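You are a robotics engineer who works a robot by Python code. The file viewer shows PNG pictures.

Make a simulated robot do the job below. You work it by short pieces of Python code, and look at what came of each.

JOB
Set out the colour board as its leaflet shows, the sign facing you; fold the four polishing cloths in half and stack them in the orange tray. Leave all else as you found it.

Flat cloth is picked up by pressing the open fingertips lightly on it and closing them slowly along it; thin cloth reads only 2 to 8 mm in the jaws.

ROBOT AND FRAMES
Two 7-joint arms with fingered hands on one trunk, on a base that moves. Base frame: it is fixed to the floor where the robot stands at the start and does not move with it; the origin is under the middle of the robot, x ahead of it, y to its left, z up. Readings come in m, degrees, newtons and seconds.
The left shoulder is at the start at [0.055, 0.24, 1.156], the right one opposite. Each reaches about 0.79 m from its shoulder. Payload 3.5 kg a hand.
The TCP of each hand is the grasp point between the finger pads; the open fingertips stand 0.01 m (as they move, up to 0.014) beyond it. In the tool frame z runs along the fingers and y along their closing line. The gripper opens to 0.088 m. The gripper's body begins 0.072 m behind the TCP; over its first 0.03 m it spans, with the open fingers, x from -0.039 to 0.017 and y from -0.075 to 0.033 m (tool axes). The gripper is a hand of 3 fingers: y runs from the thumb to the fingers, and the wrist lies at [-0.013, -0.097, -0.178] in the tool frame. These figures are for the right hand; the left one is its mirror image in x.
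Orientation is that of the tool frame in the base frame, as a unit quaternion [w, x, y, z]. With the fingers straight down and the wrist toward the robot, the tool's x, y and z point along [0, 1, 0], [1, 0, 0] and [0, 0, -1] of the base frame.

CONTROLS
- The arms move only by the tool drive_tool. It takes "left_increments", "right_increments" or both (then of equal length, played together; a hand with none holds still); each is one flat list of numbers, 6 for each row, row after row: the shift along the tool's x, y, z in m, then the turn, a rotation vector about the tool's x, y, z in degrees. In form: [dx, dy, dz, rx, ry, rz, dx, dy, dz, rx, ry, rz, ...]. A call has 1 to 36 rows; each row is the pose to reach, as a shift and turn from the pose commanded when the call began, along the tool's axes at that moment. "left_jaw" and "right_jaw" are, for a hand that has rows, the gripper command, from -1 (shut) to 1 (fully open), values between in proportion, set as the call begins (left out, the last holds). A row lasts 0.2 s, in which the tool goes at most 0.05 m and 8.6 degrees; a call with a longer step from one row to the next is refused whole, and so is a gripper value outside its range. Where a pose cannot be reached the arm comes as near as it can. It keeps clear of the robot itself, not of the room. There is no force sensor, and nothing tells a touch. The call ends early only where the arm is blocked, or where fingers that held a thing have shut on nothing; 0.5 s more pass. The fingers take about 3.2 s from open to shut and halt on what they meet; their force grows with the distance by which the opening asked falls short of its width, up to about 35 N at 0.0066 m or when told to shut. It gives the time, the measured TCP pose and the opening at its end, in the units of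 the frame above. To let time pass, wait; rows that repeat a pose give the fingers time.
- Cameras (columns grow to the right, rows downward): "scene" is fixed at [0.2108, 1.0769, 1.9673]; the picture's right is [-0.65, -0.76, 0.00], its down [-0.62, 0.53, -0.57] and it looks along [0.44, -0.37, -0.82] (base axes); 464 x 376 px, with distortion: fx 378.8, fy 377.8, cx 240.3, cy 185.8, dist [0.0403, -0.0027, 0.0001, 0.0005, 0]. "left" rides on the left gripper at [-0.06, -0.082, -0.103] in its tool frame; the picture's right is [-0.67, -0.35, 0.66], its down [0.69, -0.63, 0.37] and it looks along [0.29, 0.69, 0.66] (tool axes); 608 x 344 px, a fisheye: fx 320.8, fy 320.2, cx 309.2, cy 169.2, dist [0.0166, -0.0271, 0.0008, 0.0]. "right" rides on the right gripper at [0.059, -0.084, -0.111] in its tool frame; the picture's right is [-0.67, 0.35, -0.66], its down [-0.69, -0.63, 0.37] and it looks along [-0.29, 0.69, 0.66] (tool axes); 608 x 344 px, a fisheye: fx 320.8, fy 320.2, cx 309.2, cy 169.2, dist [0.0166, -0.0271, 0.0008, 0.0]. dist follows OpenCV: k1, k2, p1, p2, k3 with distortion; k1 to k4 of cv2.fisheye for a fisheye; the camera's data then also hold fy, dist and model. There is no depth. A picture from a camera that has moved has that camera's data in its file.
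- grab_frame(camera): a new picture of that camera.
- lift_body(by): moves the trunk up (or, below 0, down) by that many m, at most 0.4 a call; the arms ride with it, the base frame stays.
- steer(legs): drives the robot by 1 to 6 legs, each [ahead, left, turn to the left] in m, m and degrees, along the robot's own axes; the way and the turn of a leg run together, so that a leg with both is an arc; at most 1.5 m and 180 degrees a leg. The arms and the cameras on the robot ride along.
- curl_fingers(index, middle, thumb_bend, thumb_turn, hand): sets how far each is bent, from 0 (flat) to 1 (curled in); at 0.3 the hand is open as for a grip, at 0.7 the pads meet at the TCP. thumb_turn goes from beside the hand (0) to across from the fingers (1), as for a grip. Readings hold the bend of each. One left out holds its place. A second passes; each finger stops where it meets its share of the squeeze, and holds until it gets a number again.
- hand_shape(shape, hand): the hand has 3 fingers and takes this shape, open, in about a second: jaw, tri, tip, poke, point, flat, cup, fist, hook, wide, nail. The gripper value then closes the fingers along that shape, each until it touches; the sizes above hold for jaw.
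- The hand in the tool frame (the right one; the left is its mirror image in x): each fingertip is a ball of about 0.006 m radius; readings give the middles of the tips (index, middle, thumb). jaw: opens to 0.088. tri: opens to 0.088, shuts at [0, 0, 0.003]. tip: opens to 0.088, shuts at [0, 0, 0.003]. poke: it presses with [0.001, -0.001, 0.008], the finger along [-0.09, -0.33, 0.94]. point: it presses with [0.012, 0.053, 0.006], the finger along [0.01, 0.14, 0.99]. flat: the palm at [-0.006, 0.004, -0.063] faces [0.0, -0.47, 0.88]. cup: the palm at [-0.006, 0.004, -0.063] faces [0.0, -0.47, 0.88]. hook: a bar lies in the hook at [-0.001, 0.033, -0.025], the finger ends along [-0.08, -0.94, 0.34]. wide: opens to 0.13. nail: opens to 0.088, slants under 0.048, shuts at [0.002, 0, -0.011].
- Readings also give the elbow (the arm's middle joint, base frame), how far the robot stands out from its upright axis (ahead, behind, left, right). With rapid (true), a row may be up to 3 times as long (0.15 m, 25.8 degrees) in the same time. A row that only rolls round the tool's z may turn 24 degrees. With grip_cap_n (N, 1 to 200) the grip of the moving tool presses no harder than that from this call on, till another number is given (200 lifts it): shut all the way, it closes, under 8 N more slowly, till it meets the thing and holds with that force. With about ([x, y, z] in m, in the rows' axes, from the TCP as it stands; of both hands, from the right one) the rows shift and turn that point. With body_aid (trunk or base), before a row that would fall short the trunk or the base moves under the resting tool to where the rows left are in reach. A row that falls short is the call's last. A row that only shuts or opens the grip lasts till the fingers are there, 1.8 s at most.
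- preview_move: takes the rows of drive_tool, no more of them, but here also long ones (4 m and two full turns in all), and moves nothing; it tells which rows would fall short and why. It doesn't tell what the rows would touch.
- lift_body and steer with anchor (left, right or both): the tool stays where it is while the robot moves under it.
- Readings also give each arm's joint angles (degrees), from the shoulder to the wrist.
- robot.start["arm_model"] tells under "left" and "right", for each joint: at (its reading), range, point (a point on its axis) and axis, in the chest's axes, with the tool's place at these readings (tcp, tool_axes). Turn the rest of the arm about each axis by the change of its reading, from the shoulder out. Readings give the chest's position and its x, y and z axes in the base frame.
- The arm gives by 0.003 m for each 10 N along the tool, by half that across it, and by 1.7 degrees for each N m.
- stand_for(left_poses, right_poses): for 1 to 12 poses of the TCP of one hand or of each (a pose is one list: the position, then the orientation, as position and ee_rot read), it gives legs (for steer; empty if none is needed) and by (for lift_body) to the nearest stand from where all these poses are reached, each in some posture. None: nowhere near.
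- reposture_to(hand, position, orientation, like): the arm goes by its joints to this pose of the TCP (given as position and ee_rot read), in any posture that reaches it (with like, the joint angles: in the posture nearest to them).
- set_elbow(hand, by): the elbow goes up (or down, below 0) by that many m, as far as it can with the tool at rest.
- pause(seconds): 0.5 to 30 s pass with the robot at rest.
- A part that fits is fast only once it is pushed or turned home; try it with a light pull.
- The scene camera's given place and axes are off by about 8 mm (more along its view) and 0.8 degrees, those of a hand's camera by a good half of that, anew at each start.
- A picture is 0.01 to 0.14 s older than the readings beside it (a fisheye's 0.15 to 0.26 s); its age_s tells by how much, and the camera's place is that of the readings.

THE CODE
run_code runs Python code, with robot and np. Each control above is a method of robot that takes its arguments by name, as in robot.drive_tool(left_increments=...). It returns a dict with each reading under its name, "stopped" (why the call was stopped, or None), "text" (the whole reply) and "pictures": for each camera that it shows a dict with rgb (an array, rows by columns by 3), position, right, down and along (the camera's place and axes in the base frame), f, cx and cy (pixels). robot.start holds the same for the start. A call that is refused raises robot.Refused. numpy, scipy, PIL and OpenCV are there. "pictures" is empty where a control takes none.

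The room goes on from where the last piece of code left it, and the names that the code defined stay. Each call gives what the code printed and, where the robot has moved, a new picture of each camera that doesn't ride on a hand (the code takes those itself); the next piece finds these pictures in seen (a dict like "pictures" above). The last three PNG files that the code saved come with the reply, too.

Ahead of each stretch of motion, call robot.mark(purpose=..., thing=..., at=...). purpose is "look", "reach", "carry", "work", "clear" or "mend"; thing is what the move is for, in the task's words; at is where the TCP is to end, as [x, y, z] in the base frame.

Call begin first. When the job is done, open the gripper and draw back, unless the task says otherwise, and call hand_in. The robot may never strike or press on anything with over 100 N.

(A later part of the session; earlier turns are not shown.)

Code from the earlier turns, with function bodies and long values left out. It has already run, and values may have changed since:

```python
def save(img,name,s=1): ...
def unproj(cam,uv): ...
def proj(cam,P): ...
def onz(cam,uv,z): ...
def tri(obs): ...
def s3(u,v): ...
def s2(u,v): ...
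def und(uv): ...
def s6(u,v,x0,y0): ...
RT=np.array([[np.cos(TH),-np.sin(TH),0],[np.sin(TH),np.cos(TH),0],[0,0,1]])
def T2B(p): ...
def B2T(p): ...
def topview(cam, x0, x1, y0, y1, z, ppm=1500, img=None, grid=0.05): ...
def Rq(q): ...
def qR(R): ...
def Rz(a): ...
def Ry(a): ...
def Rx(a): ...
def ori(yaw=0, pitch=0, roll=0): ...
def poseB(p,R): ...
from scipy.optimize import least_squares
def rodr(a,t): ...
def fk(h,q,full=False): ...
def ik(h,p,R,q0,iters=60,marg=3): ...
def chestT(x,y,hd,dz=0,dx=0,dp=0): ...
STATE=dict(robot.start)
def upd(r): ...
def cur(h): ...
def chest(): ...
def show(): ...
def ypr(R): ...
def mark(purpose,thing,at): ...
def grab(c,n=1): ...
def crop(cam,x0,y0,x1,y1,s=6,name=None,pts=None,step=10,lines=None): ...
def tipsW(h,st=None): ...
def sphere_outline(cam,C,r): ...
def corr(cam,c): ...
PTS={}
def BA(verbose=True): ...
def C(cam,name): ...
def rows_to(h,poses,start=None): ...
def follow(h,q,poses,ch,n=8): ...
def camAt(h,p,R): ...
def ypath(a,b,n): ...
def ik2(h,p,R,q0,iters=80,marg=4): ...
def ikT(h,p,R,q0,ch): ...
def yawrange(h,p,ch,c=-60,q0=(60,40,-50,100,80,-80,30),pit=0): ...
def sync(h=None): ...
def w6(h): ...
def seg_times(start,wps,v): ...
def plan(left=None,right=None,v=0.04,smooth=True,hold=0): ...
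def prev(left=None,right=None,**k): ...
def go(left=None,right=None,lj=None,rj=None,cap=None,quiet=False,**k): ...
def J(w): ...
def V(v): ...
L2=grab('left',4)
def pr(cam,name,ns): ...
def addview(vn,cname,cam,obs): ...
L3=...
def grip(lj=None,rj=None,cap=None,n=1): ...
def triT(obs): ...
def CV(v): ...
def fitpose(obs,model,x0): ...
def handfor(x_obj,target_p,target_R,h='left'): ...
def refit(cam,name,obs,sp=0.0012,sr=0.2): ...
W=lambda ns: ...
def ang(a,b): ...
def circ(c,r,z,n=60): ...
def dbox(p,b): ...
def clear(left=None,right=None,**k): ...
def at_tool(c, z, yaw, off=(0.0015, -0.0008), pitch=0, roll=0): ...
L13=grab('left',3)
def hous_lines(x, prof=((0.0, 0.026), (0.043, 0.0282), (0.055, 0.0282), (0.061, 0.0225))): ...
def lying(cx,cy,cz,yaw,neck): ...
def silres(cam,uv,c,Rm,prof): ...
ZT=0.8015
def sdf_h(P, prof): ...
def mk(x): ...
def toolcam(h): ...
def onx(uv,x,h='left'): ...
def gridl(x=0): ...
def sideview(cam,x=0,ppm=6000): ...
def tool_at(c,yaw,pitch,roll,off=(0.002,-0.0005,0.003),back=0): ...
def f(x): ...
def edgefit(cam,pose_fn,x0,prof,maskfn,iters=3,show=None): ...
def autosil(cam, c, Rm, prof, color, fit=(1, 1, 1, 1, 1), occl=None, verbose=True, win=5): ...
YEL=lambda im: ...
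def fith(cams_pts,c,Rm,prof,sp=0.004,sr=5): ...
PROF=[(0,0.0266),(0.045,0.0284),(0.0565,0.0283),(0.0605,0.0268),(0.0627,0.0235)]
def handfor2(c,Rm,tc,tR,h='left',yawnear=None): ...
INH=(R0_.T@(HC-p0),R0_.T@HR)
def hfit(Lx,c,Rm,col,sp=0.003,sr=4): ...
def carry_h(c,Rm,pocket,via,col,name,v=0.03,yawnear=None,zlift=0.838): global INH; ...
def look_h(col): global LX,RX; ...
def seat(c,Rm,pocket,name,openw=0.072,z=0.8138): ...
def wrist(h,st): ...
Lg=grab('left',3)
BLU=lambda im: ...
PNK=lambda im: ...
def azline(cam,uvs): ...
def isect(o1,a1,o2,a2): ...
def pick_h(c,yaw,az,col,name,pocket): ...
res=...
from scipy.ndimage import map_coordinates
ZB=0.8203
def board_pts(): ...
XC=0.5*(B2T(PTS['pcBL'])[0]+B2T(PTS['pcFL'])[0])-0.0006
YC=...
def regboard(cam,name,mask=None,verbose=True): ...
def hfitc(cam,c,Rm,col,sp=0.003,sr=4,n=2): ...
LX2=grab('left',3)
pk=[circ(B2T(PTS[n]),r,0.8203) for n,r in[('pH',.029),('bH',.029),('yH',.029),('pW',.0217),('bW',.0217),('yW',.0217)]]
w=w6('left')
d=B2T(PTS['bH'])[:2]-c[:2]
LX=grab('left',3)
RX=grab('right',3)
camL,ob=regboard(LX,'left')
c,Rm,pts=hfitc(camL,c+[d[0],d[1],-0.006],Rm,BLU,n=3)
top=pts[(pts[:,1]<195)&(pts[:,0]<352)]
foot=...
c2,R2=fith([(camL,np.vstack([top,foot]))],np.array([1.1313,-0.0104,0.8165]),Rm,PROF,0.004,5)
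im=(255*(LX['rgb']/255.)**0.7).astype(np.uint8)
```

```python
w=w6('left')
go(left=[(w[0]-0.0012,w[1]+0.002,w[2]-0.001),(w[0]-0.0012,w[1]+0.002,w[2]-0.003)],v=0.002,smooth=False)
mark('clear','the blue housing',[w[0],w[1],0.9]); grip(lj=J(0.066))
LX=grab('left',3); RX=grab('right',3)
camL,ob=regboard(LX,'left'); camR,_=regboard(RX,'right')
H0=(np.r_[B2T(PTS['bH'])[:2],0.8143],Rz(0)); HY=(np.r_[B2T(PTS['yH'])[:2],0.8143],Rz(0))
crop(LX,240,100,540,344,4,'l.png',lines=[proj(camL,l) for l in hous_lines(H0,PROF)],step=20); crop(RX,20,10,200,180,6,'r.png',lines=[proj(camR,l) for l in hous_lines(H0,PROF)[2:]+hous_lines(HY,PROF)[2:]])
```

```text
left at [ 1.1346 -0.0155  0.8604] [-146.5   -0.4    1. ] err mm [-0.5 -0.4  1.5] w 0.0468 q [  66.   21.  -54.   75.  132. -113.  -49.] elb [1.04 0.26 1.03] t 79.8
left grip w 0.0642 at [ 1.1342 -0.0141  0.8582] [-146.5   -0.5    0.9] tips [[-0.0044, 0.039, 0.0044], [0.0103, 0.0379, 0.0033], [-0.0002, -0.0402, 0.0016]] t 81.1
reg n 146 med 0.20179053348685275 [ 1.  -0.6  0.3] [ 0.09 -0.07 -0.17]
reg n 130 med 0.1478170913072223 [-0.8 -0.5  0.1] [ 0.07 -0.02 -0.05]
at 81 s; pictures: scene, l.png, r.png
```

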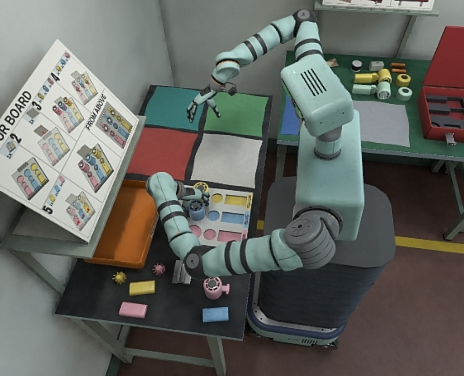

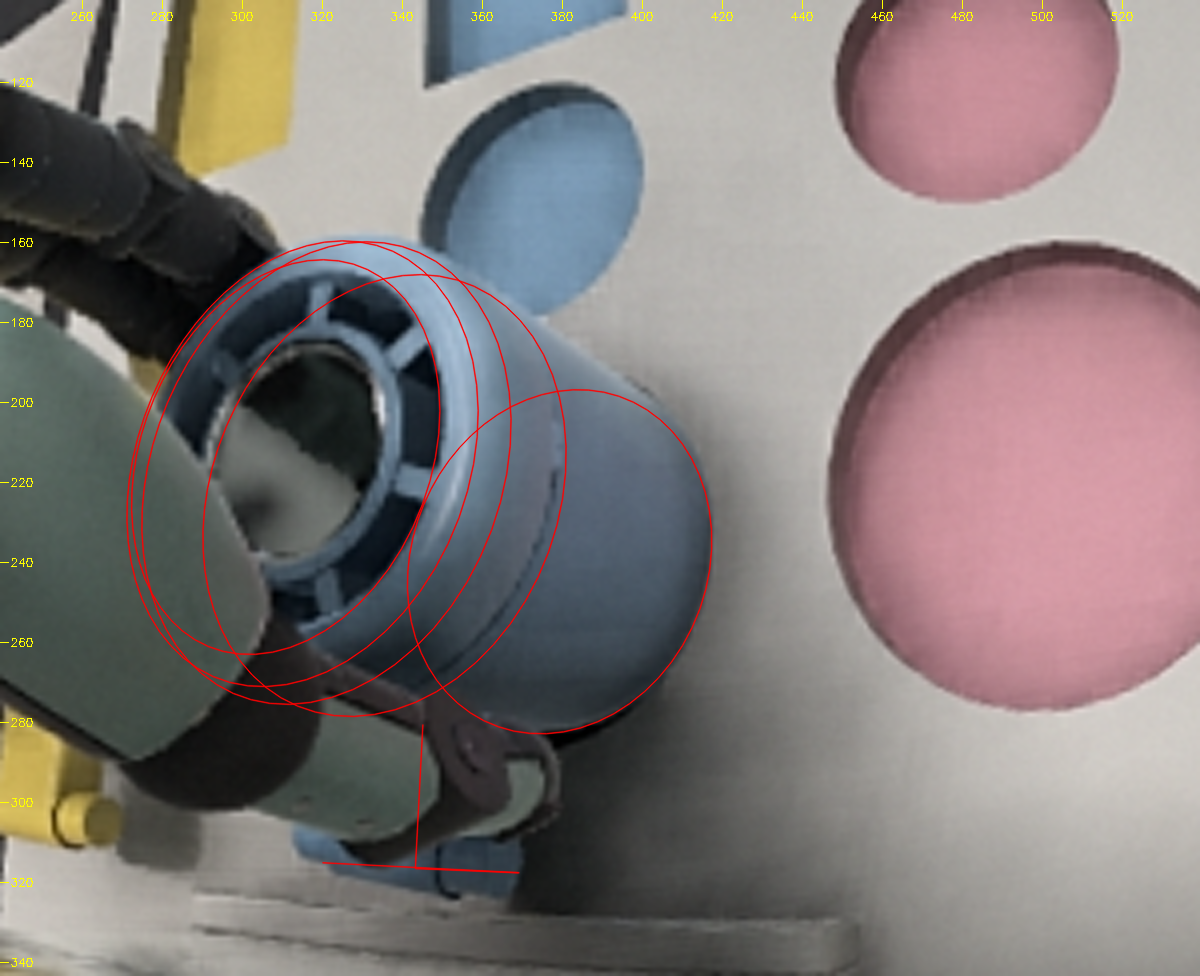

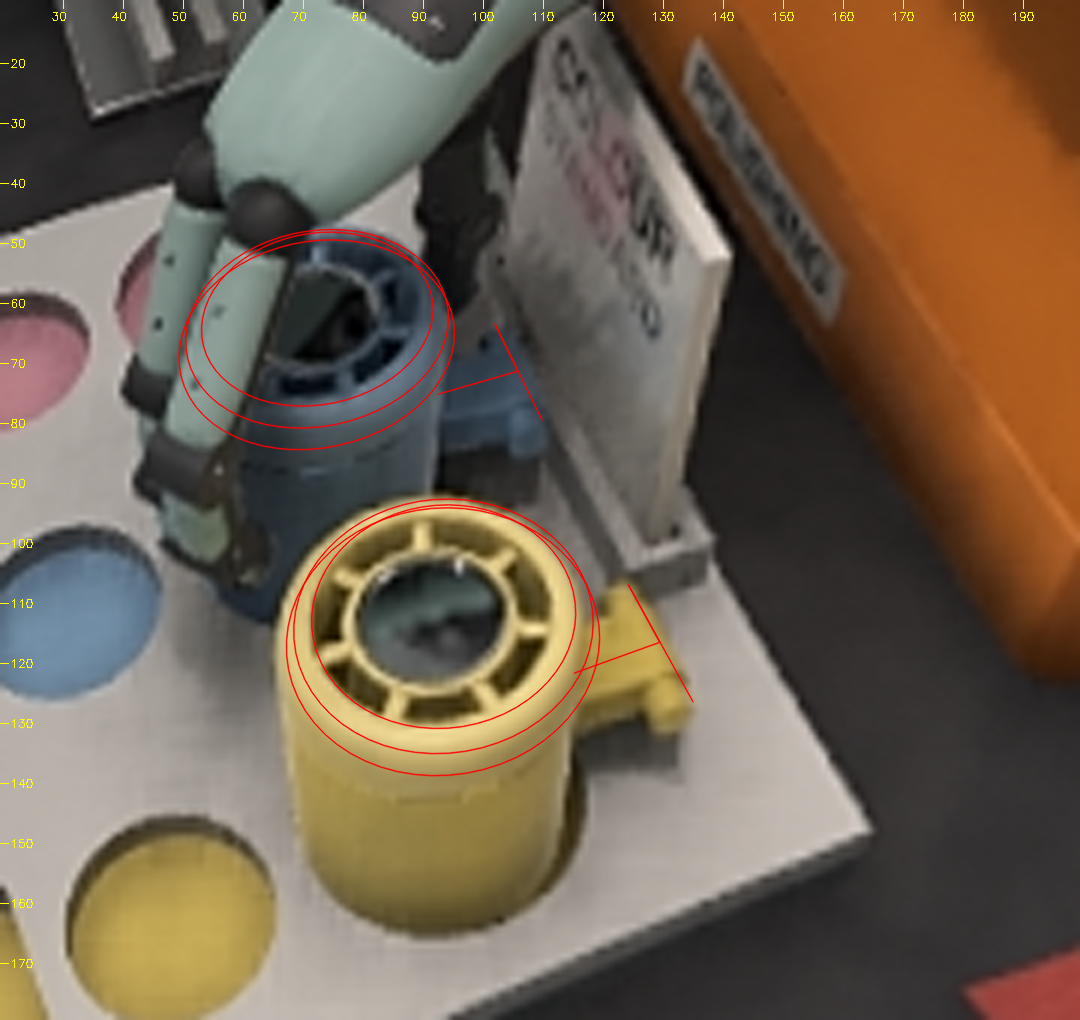

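```python
w=w6('left'); cp=np.array([1.0281,0.254]); YG=-144
hv=at_tool(cp,0.882,YG,off=(0.001,-0.001))
path=[(w[0]-0.003,w[1]+0.002,0.893,V(0.015)),(1.10,0.04,0.898,YG,0,0),(1.04,0.22,0.893),hv]
clear(left=path); r=prev(left=path+[at_tool(cp,0.845,YG),(1.08,0.16,0.875,-54),(1.131,0.065,0.86,35)])
go(left=path[:1],smooth=False) if False else None
if 'every row' in r['text']:
    mark('reach','the pink housing',[cp[0],cp[1],0.845]); go(left=path,v=0.035)
    Lh=grab('left',4)
    c,Rm,pts=hfit(Lh,np.array([cp[0],cp[1],ZT+0.0005]),Rz(181),PNK,0.002,0.3)
    crop(Lh,220,100,480,344,4,'l.png',pts=pts,lines=[proj(C(Lh,'left'),l) for l in hous_lines((c,Rm),PROF)],step=20)
```

```text
left {'wrist': 0.094, 'flange': 0.174, 'cam': 0.182, 'knuckle': 0.246}
34 rows: every row is in reach
left 
left at [1.0266 0.2547 0.8821] [-144.2    0.    -0.2] err mm [-0.1  0.5  0.1] w 0.0645 q [  38.   69.  -38.  116.  147. -115.  -57.] elb [0.9  0.5  1.07] t 84.5
n 48 med res 0.07 bottom [1.0282 0.253  0.8035] axis [ 0.0051 -0.0013  1.    ]
n 47 med res 0.08 bottom [1.0281 0.2528 0.8031] axis [ 0.0064 -0.0005  1.    ]
at 85 s; pictures: scene, l.png
```

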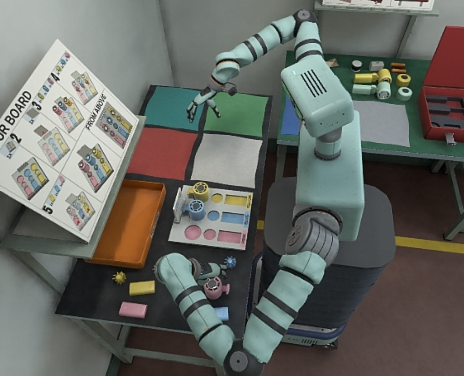

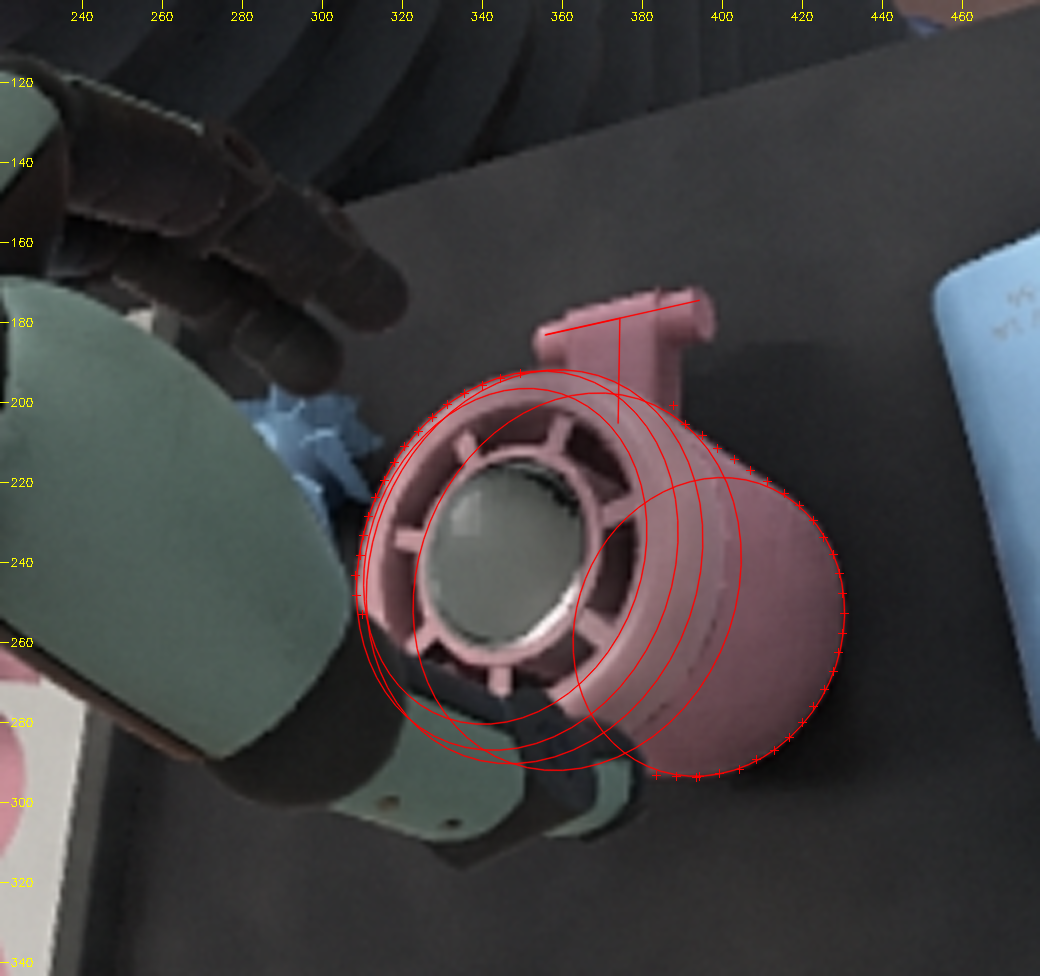

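```python
cp=(1.0283,0.2528); sync('left')
g=at_tool(cp,0.8455,YG,off=(0.001,-0.001)); w=w6('left')
go(left=[(g[0],g[1],w[2]-0.005,YG,0,0,V(0.005)),g],lj=J(0.073),v=0.013)
grip(lj=-1,cap=5)
w=w6('left'); mark('carry','the pink housing',[1.131,0.065,0.86])
go(left=[(w[0],w[1],w[2]+0.009)],v=0.003,smooth=False); print(STATE['left_fingertips'])
Lc=grab('left',3); c,Rm,pts=hfit(Lc,np.array([cp[0],cp[1],ZT+0.009]),Rz(181.5),PNK)
crop(Lc,240,120,450,324,4,'l.png',pts=pts,lines=[proj(C(Lc,'left'),l) for l in hous_lines((c,Rm),PROF)],step=20)
p,Rr=cur('left'); print('in tool',Rr.T@(c+Rm@[0,0,0.04]-p))
```

```text
left at [1.0267 0.2537 0.8452] [-143.8   -0.2   -0. ] err mm [-0.2  0.7 -0.3] w 0.0713 q [  34.   66.  -38.  113.  140. -113.  -60.] elb [0.89 0.49 1.05] t 85.8
left grip w 0.0524 at [1.0268 0.2536 0.8455] [-143.8   -0.3   -0. ] tips [[-0.0047, 0.0312, 0.0045], [0.0104, 0.0309, 0.0037], [-0.0001, -0.032, 0.0024]] t 87.4
left at [1.0268 0.2529 0.8542] [-143.7   -0.3   -0. ] err mm [-0.1 -0.1 -0.3] w 0.0524 q [  35.   66.  -38.  114.  142. -113.  -59.] elb [0.9  0.49 1.05] t 88.4
[[-0.0047, 0.0312, 0.0045], [0.0104, 0.0309, 0.0037], [-0.0001, -0.032, 0.0024]]
n 41 med res 0.05 bottom [1.0272 0.2532 0.8123] axis [ 0.0178 -0.0045  0.9998]
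n 40 med res 0.06 bottom [1.0271 0.2531 0.812 ] axis [ 0.0161 -0.0087  0.9998]
in tool [ 0.0007 -0.0006  0.0022]
at 88 s; pictures: scene, l.png
```

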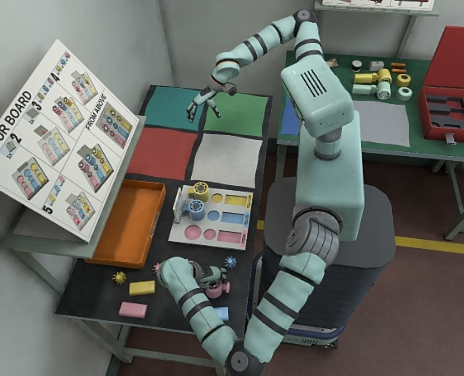

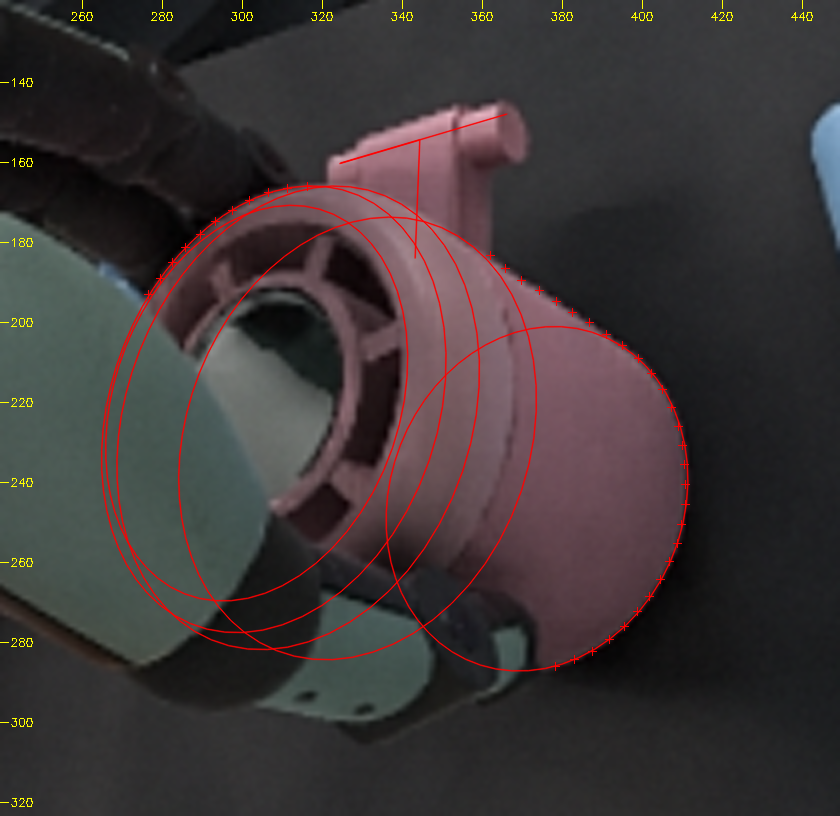

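```python
def look_h(col):
    global LX,RX,camL
    LX=grab('left',3); RX=grab('right',3); p0,R0_=cur('left'); camL,ob=regboard(LX,'left')
    c,Rm,pts=hfitc(camL,p0+R0_@INH[0],R0_@INH[1],col,n=3)
    ls=hous_lines((c,Rm),PROF)
    crop(LX,240,100,540,344,4,'l.png',lines=[proj(camL,l) for l in ls[:1]+pk],pts=pts,step=20)
    crop(RX,10,0,190,150,6,'r.png',lines=[proj(C(RX,'right'),l) for l in [ls[0],ls[-1]]]); print(STATE['left_fingertips'])
    return c,Rm
res=carry_h(c,Rm,B2T(PTS['pH']),[(1.06,0.19,0.45),(1.115,0.10,0.9)],PNK,'the pink housing',yawnear=35,zlift=0.834)
```

```text
left {'wrist': 0.188, 'flange': 0.244, 'cam': 0.239, 'knuckle': 0.22}
27 rows: every row is in reach
left 
left at [1.1332 0.0649 0.8692] [34.4 -0.4  0.8] err mm [ 0.8 -0.   0.2] w 0.0524 q [  28.   -4.  -32.  113.   42. -163.  130.] elb [0.88 0.19 0.88] t 94.0
reg n 46 med 0.23359915939855835 [-1.2  1.4 -1.1] [-0.06 -0.03  0.12]
n 27 med res 0.19 bottom [1.1321 0.0624 0.8291] axis [-0.0583  0.0237  0.998 ]
n 31 med res 0.21 bottom [1.1316 0.0623 0.8297] axis [-0.057   0.0286  0.998 ]
n 32 med res 0.21 bottom [1.1315 0.0623 0.8297] axis [-0.0582  0.0288  0.9979]
[[-0.0047, 0.0312, 0.0045], [0.0104, 0.0309, 0.0037], [-0.0001, -0.032, 0.0024]]
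at 94 s; pictures: scene, l.png, r.png
```

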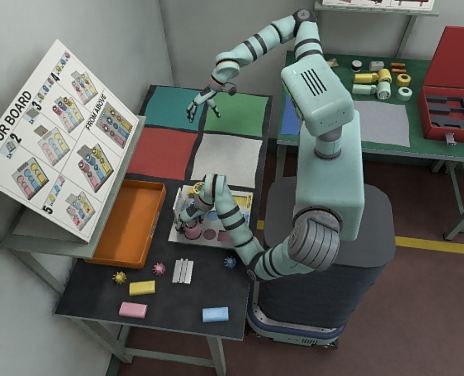

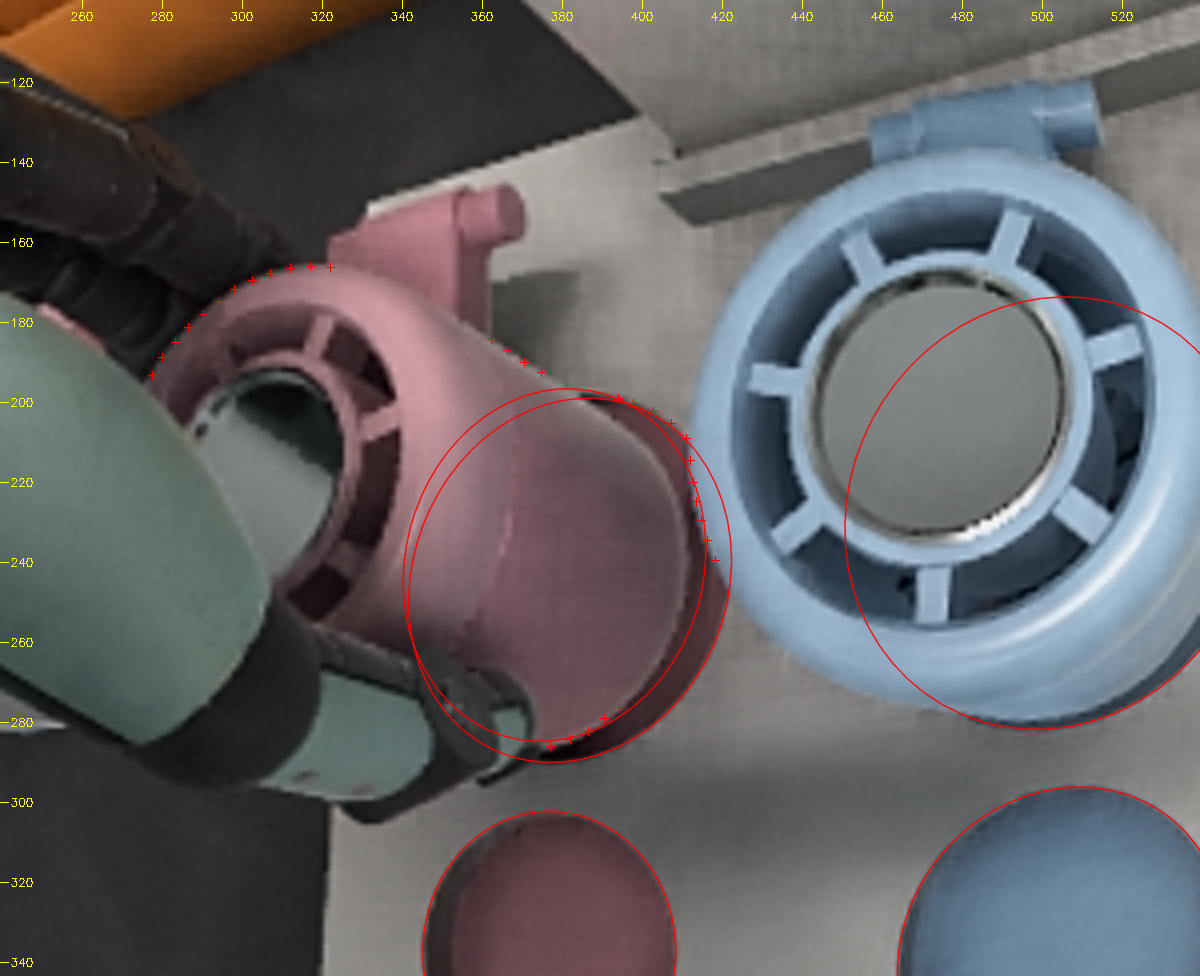

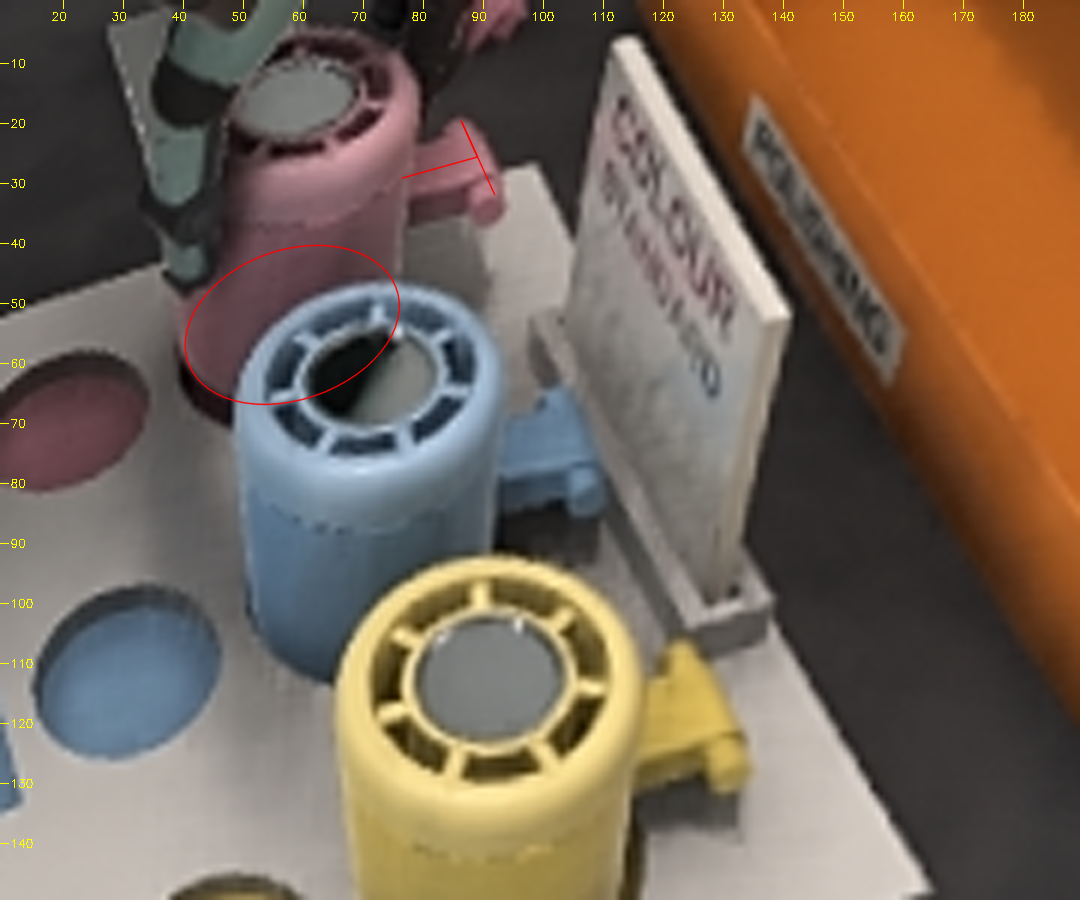

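```python
def via_cam(cam_nom,cam_reg,c,Rm):
    A=np.stack([cam_nom[k] for k in('right','down','along')],1); B=np.stack([cam_reg[k] for k in('right','down','along')],1); D=B@A.T
    return B2T(cam_reg['position']+D@(T2B(c)-cam_nom['position'])),RT.T@D@RT@Rm
p0,R0_=cur('left'); c,Rm=via_cam(C(LX,'left'),camL,p0+R0_@INH[0],R0_@INH[1]); print(c,Rm[:,2])
w=w6('left'); d=B2T(PTS['pH'])[:2]-c[:2]; print(d)
go(left=[(w[0]+d[0],w[1]+d[1],w[2]-0.003),(w[0]+d[0],w[1]+d[1],w[2]-(c[2]-0.8143))],v=0.004,smooth=False)
mark('clear','the pink housing',[w[0],w[1],0.9]); grip(lj=J(0.068))
LX=grab('left',3); RX=grab('right',3)
camL,ob=regboard(LX,'left'); camR,_=regboard(RX,'right')
H0=(np.r_[B2T(PTS['pH'])[:2],0.8143],Rz(0))
crop(LX,240,100,540,344,4,'l.png',lines=[proj(camL,l) for l in hous_lines(H0,PROF)],step=20); crop(RX,10,0,190,150,6,'r.png',lines=[proj(camR,l) for l in hous_lines(H0,PROF)[2:]])
```

```text
[1.1304 0.0659 0.8281] [-0.0046 -0.0025  1.    ]
[ 0.0009 -0.0008]
left at [1.1335 0.0639 0.8566] [34.3 -0.3  0.8] err mm [ 0.3 -0.2  1.4] w 0.0524 q [  28.   -1.  -34.  112.   42. -160.  131.] elb [0.88 0.2  0.88] t 95.0
left grip w 0.0691 at [1.1335 0.0638 0.8555] [34.3 -0.4  0.8] tips [[-0.0051, 0.0387, 0.0046], [0.01, 0.0398, 0.004], [-0.0001, -0.0402, 0.0023]] t 96.5
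reg n 32 med 0.1636722014310552 [0.1 0.8 1.6] [-0.1  -0.05 -0.06]
reg n 119 med 0.1478590847561202 [-0.7 -0.7  0.1] [ 0.03 -0.02 -0.06]
at 97 s; pictures: scene, l.png, r.png
```

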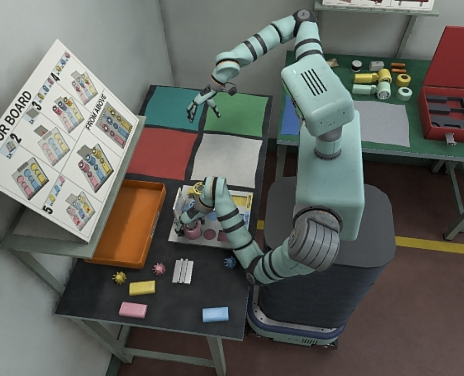

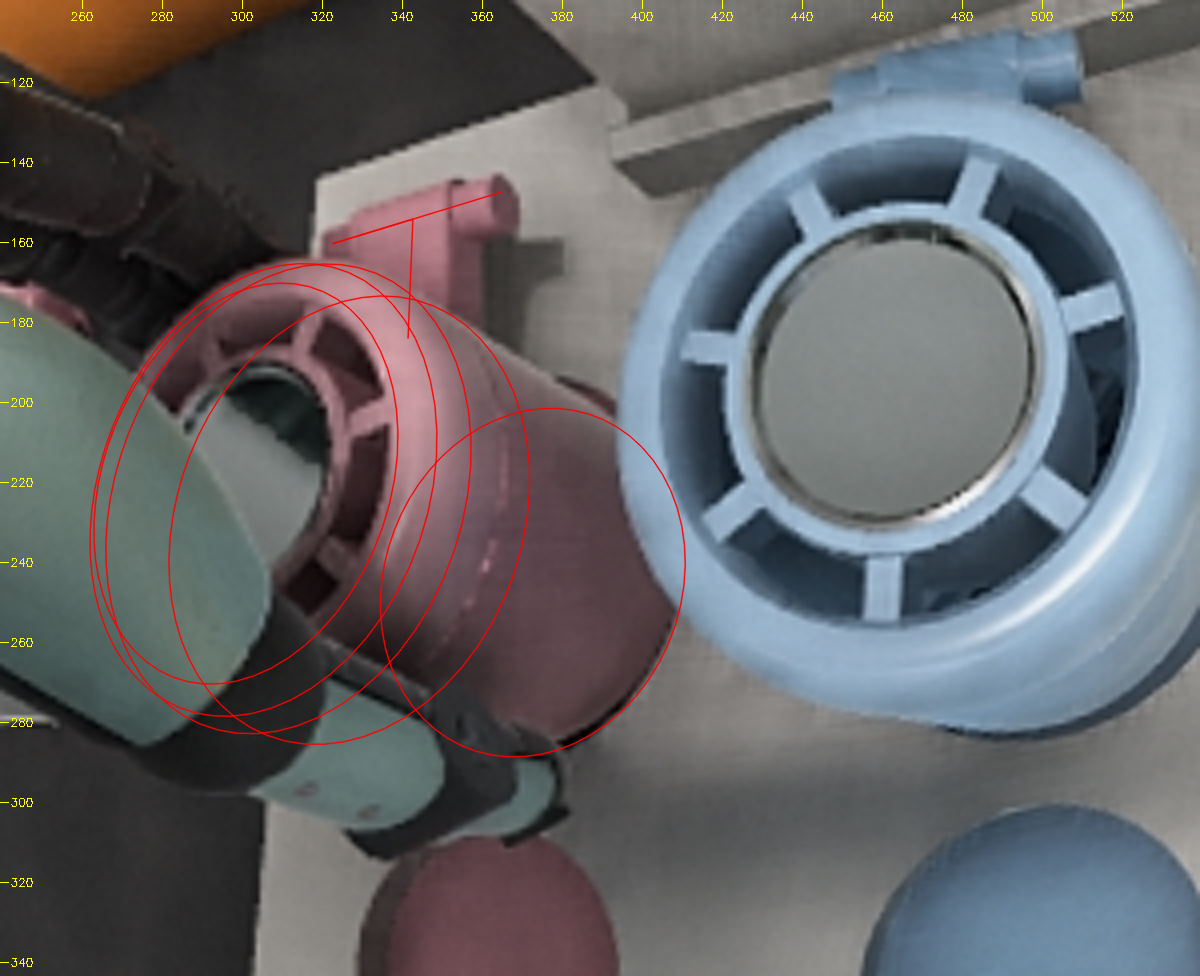

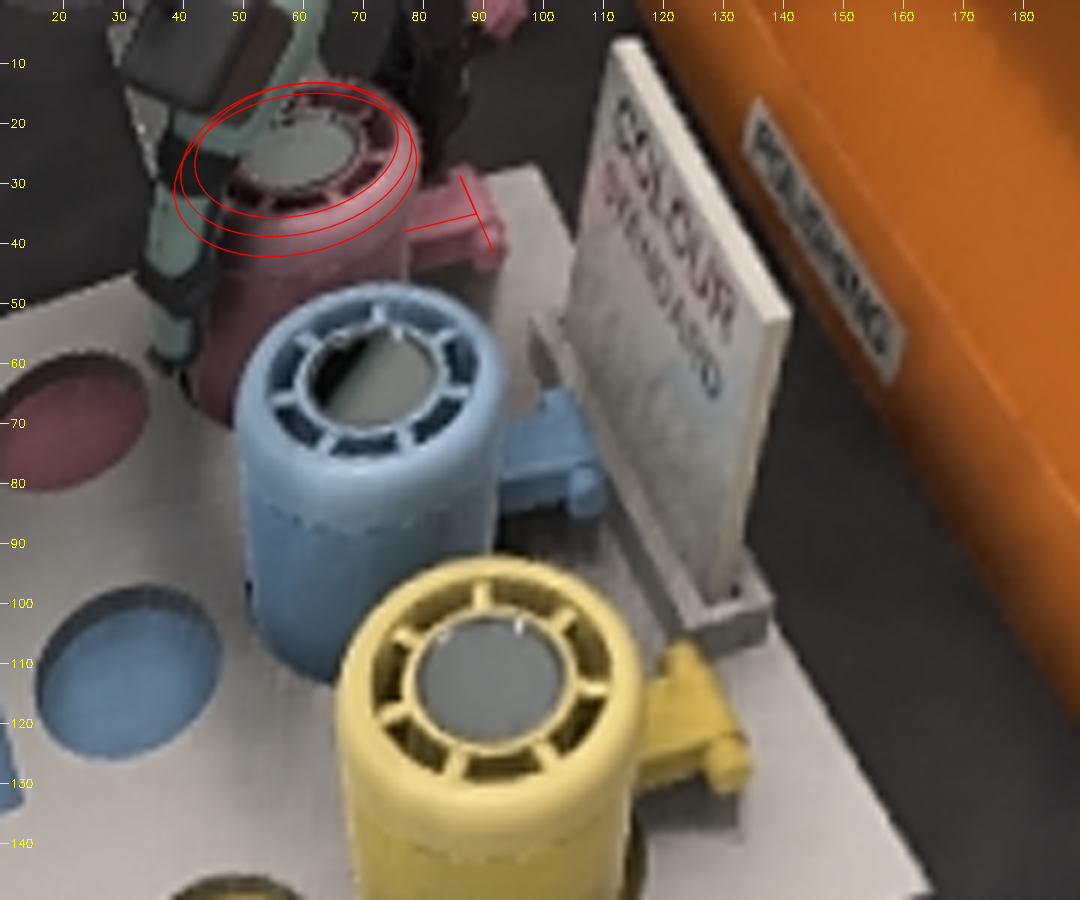

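```python
pw=B2T(PTS['pwt']); yw=B2T(PTS['ywt'])
cg=C(Lg,'left')
def wl(cam,c,rs): return [proj(cam,circ(c,r,z)) for r,z in rs]
rs=[(0.0195,0.8145),(0.0195,0.803),(0.0065,0.82)]
a=crop(Lg,465,280,555,344,9,lines=wl(cg,pw,rs)); b=crop(Lg,365,145,455,209,9,lines=wl(cg,yw,rs))
c_=crop(L3,335,155,425,219,9,lines=wl(CV('L3'),pw,rs)); d=crop(L2,420,65,510,129,9,lines=wl(CV('L2'),pw,rs))
save(np.vstack([np.hstack([a,b]),np.hstack([c_,d])]),'a.png')
print('rim FL',triT([(cg,(472,218)),(CV('L3'),(330,137)),(CV('L2'),(411,55)),(CV('L1'),(386,22.5))]))
print('rim BL',triT([(cg,(388,17)),(CV('L3'),(284,58)),(CV('L2'),(335,11))]))
print('rim FR',triT([(CV('R3'),(230,94)),(CV('R1'),(312,212)),(CV('R2'),(277,247))]))
print('rim BR',triT([(CV('R3'),(313,72)),(CV('R1'),(349,131))]))
print('blue wheel',triT([(C(L13,'left'),(326,110)),(CV('S'),(229.8,260.2))]))
```

```text
rim FL (array([1.2776, 0.2084, 0.8465]), [[-0.8, -0.1], [-0.9, -0.7], [-0.0, 0.6], [1.1, -0.1]])
rim BL (array([1.4637, 0.2079, 0.8484]), [[1.0, -0.1], [-0.8, -0.3], [0.2, 0.5]])
rim FR (array([ 1.2741, -0.1038,  0.8497]), [[0.2, -0.1], [0.1, 0.0], [-0.3, 0.1]])
rim BR (array([ 1.466 , -0.1041,  0.8466]), [[-0.4, 0.3], [0.4, -0.3]])
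blue wheel (array([0.9886, 0.1521, 0.8156]), [[-1.3, 0.5], [0.1, 0.4]])
at 97 s; pictures: a.png
```

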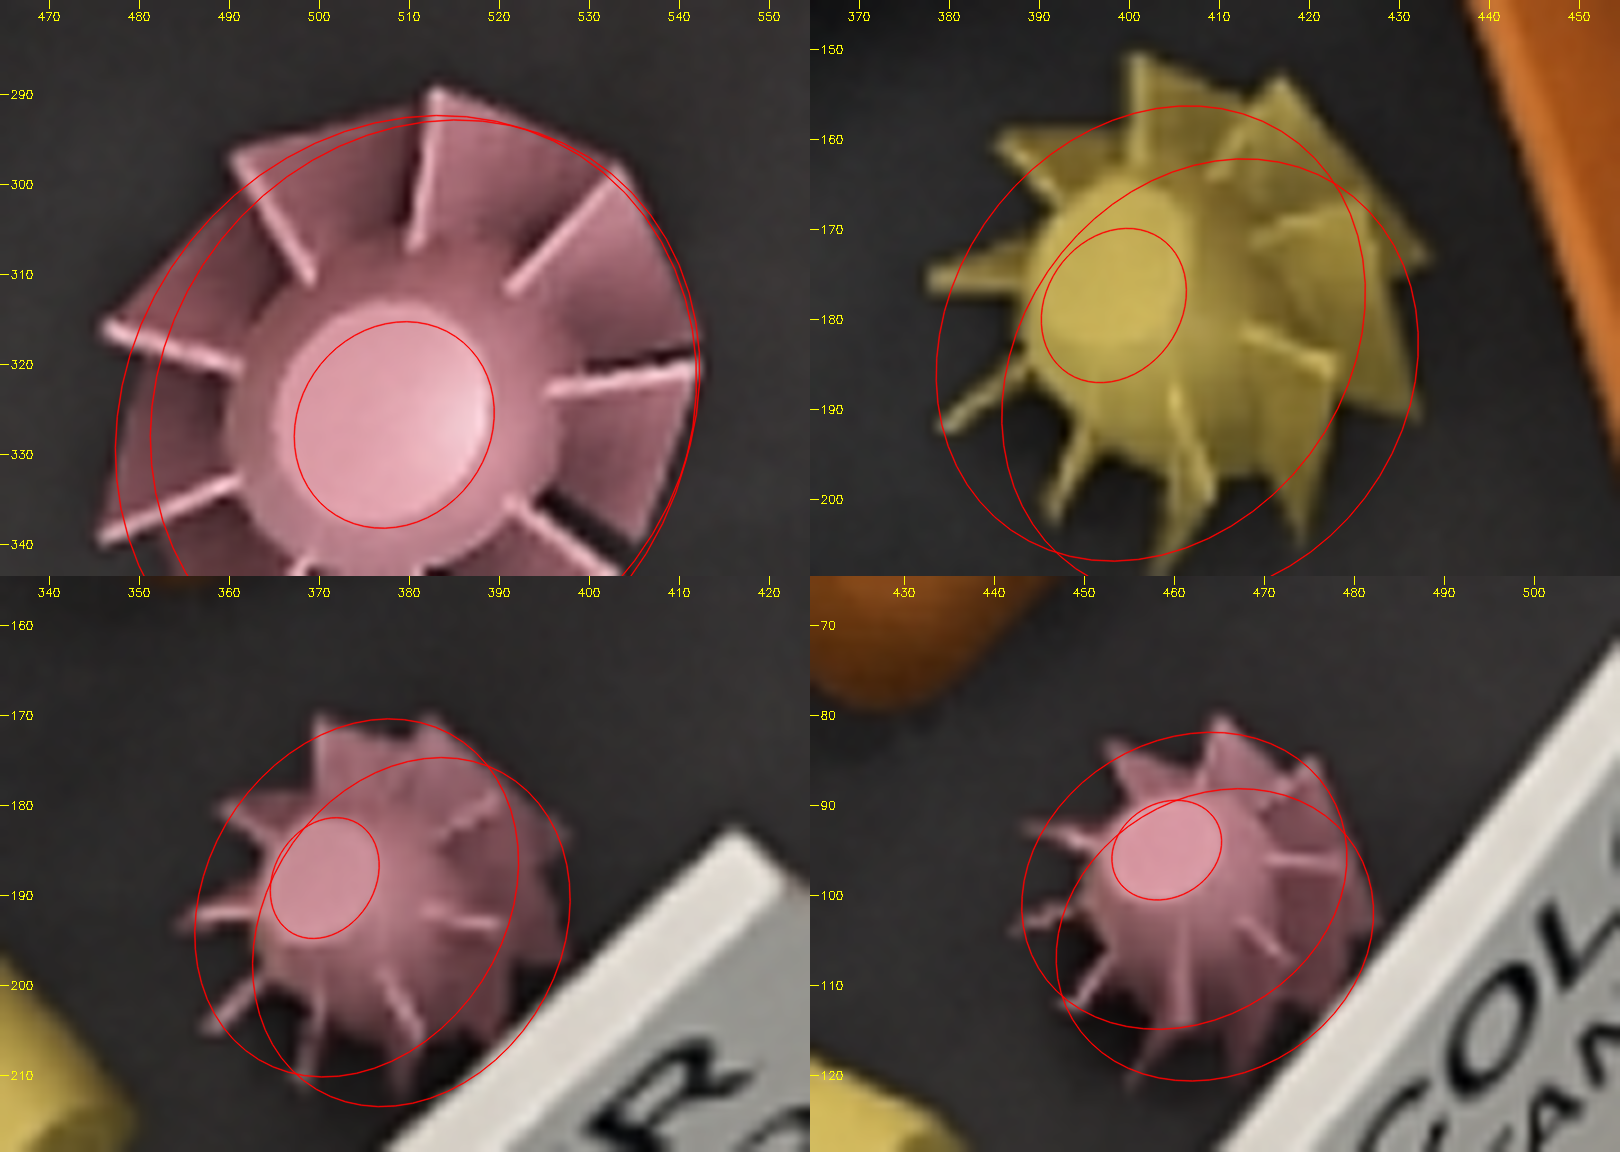

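```python
ZT=0.802
w=w6('left'); yw=B2T(PTS['ywt'])
hv=at_tool(yw,0.845,0,off=(0.001,-0.001))
path=[(w[0],w[1],0.893,V(0.015)),(1.15,0.14,0.897,15,0,0),(1.30,0.25,0.885,0),(hv[0],hv[1],0.87,0),hv+(V(0.015),)]
clear(left=path); r=prev(left=path)
if 'every row' in r['text']:
    mark('reach','the yellow fan wheel',[yw[0],yw[1],0.815]); go(left=path[:1],smooth=False,quiet=True) if False else None
    go(left=path); Lh=grab('left',4); cam=C(Lh,'left')
    rs=[(0.0205,0.8165),(0.0205,0.803),(0.007,0.82)]
    crop(Lh,260,140,460,344,5,'l.png',lines=wl(cam,yw,rs)); print(STATE['left_fingertips'])
```

```text
left {'wrist': 0.098, 'flange': 0.143, 'cam': 0.156, 'knuckle': 0.166}
14 rows: every row is in reach
left 
left at [1.3352 0.2542 0.8455] [-0.1 -0.1 -0. ] err mm [0.6 1.5 0.5] w 0.0691 q [ 44.  35. -21.  81.  53. -83.  50.] elb [0.97 0.37 0.98] t 99.9
[[-0.0051, 0.0387, 0.0046], [0.01, 0.0398, 0.004], [-0.0001, -0.0402, 0.0023]]
at 100 s; pictures: scene, l.png
```

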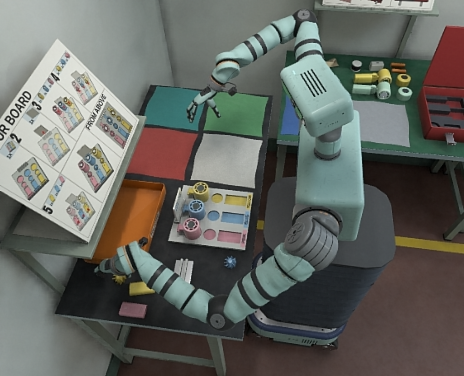

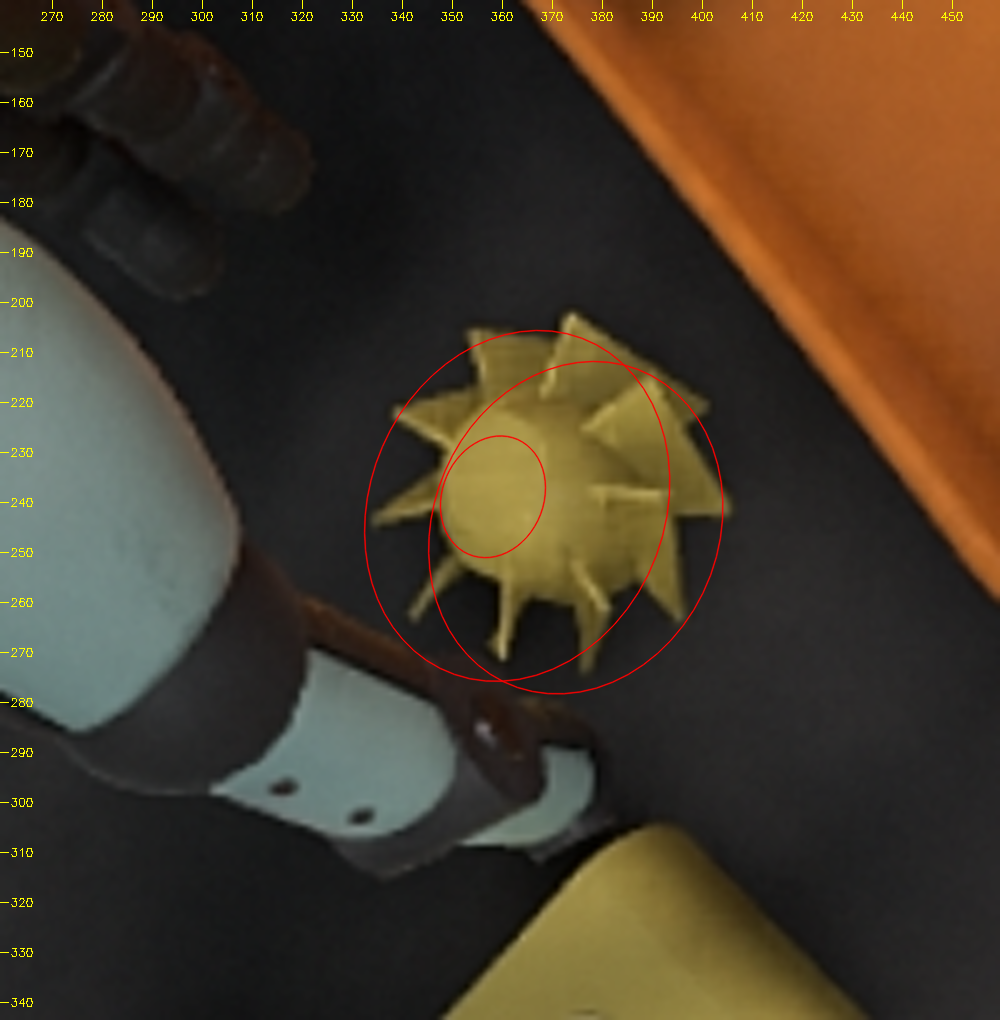

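```python
def fitwheel(cam,tips,z0,fixz=False,r0=0.0203):
    def f(x):
        P=B2T(onz(cam,tips,x[2])); return np.r_[(np.linalg.norm(P[:,:2]-x[:2],axis=1)-r0)/0.0003,(x[2]-z0)/(0.0001 if fixz else 0.002)]
    P=B2T(onz(cam,tips,z0)); s=least_squares(f,np.r_[P.mean(0)[:2],z0],x_scale=0.001); P=B2T(onz(cam,tips,s.x[2]))
    print('wheel',s.x,'r',np.linalg.norm(P[:,:2]-s.x[:2],axis=1).round(4),'az',np.sort(np.degrees(np.arctan2(P[:,1]-s.x[1],P[:,0]-s.x[0]))).round(0)); return s.x
x=fitwheel(cam,[(374,202),(354,205.5),(338,222),(334,244),(341.5,263),(360,271.5),(381,261.5),(392,238.5),(390,214.5)],0.817,True)
```

```text
wheel [1.3352 0.2518 0.817 ] r [0.0204 0.0201 0.0204 0.0199 0.0201 0.0207 0.0203 0.0196 0.0205] az [-175. -135.  -95.  -56.  -16.   25.   65.  105.  145.]
at 100 s; pictures: none, as the robot has not moved
```

```python
def pick_w(c,yaw,name,pocket):
    sync('left'); g=at_tool(c,ZT+0.0128,yaw,off=(0.001,-0.001)); w=w6('left')
    mark('reach',name,g[:3]); go(left=[(g[0],g[1],w[2]-0.012,yaw,0,0),g],lj=J(0.055),v=0.01)
    La=grab('left',2)
    grip(lj=-1,cap=4); Lb=grab('left',2)
    w=w6('left'); mark('carry',name,[pocket[0],pocket[1],0.83])
    go(left=[(w[0],w[1],w[2]+0.009)],v=0.003,smooth=False); print(STATE['left_fingertips'])
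    Lc=grab('left',3)
    gm=lambda x:(255*(x['rgb']/255.)**0.7).astype(np.uint8)
    save(np.hstack([crop(gm(x),280,160,400,300,4) for x in(La,Lb,Lc)]),'l.png'); crop(gm(Lc),290,170,400,300,8,'a.png')
    return Lc
Lc=pick_w(x,0,'the yellow fan wheel',B2T(PTS['yW']))
```

```text
left at [1.3358 0.2501 0.8148] [-0.   0.3 -0. ] err mm [-0.4 -0.6 -0. ] w 0.0542 q [ 43.  33. -22.  77.  49. -77.  48.] elb [0.97 0.36 0.97] t 101.4
left grip w 0.0338 at [1.3359 0.2502 0.8149] [-0.   0.3 -0. ] tips [[-0.0045, 0.0209, 0.0029], [0.0091, 0.0211, 0.0041], [-0.0004, -0.0264, 0.0019]] t 103.0
left at [1.3358 0.2501 0.8238] [-0.   0.4 -0.1] err mm [-0.4 -0.7 -0. ] w 0.0322 q [ 43.  33. -22.  78.  50. -79.  49.] elb [0.97 0.36 0.97] t 103.9
[[-0.0054, 0.0206, 0.0043], [0.0091, 0.0211, 0.0041], [-0.0001, -0.0263, 0.003]]
at 104 s; pictures: scene, l.png, a.png
```

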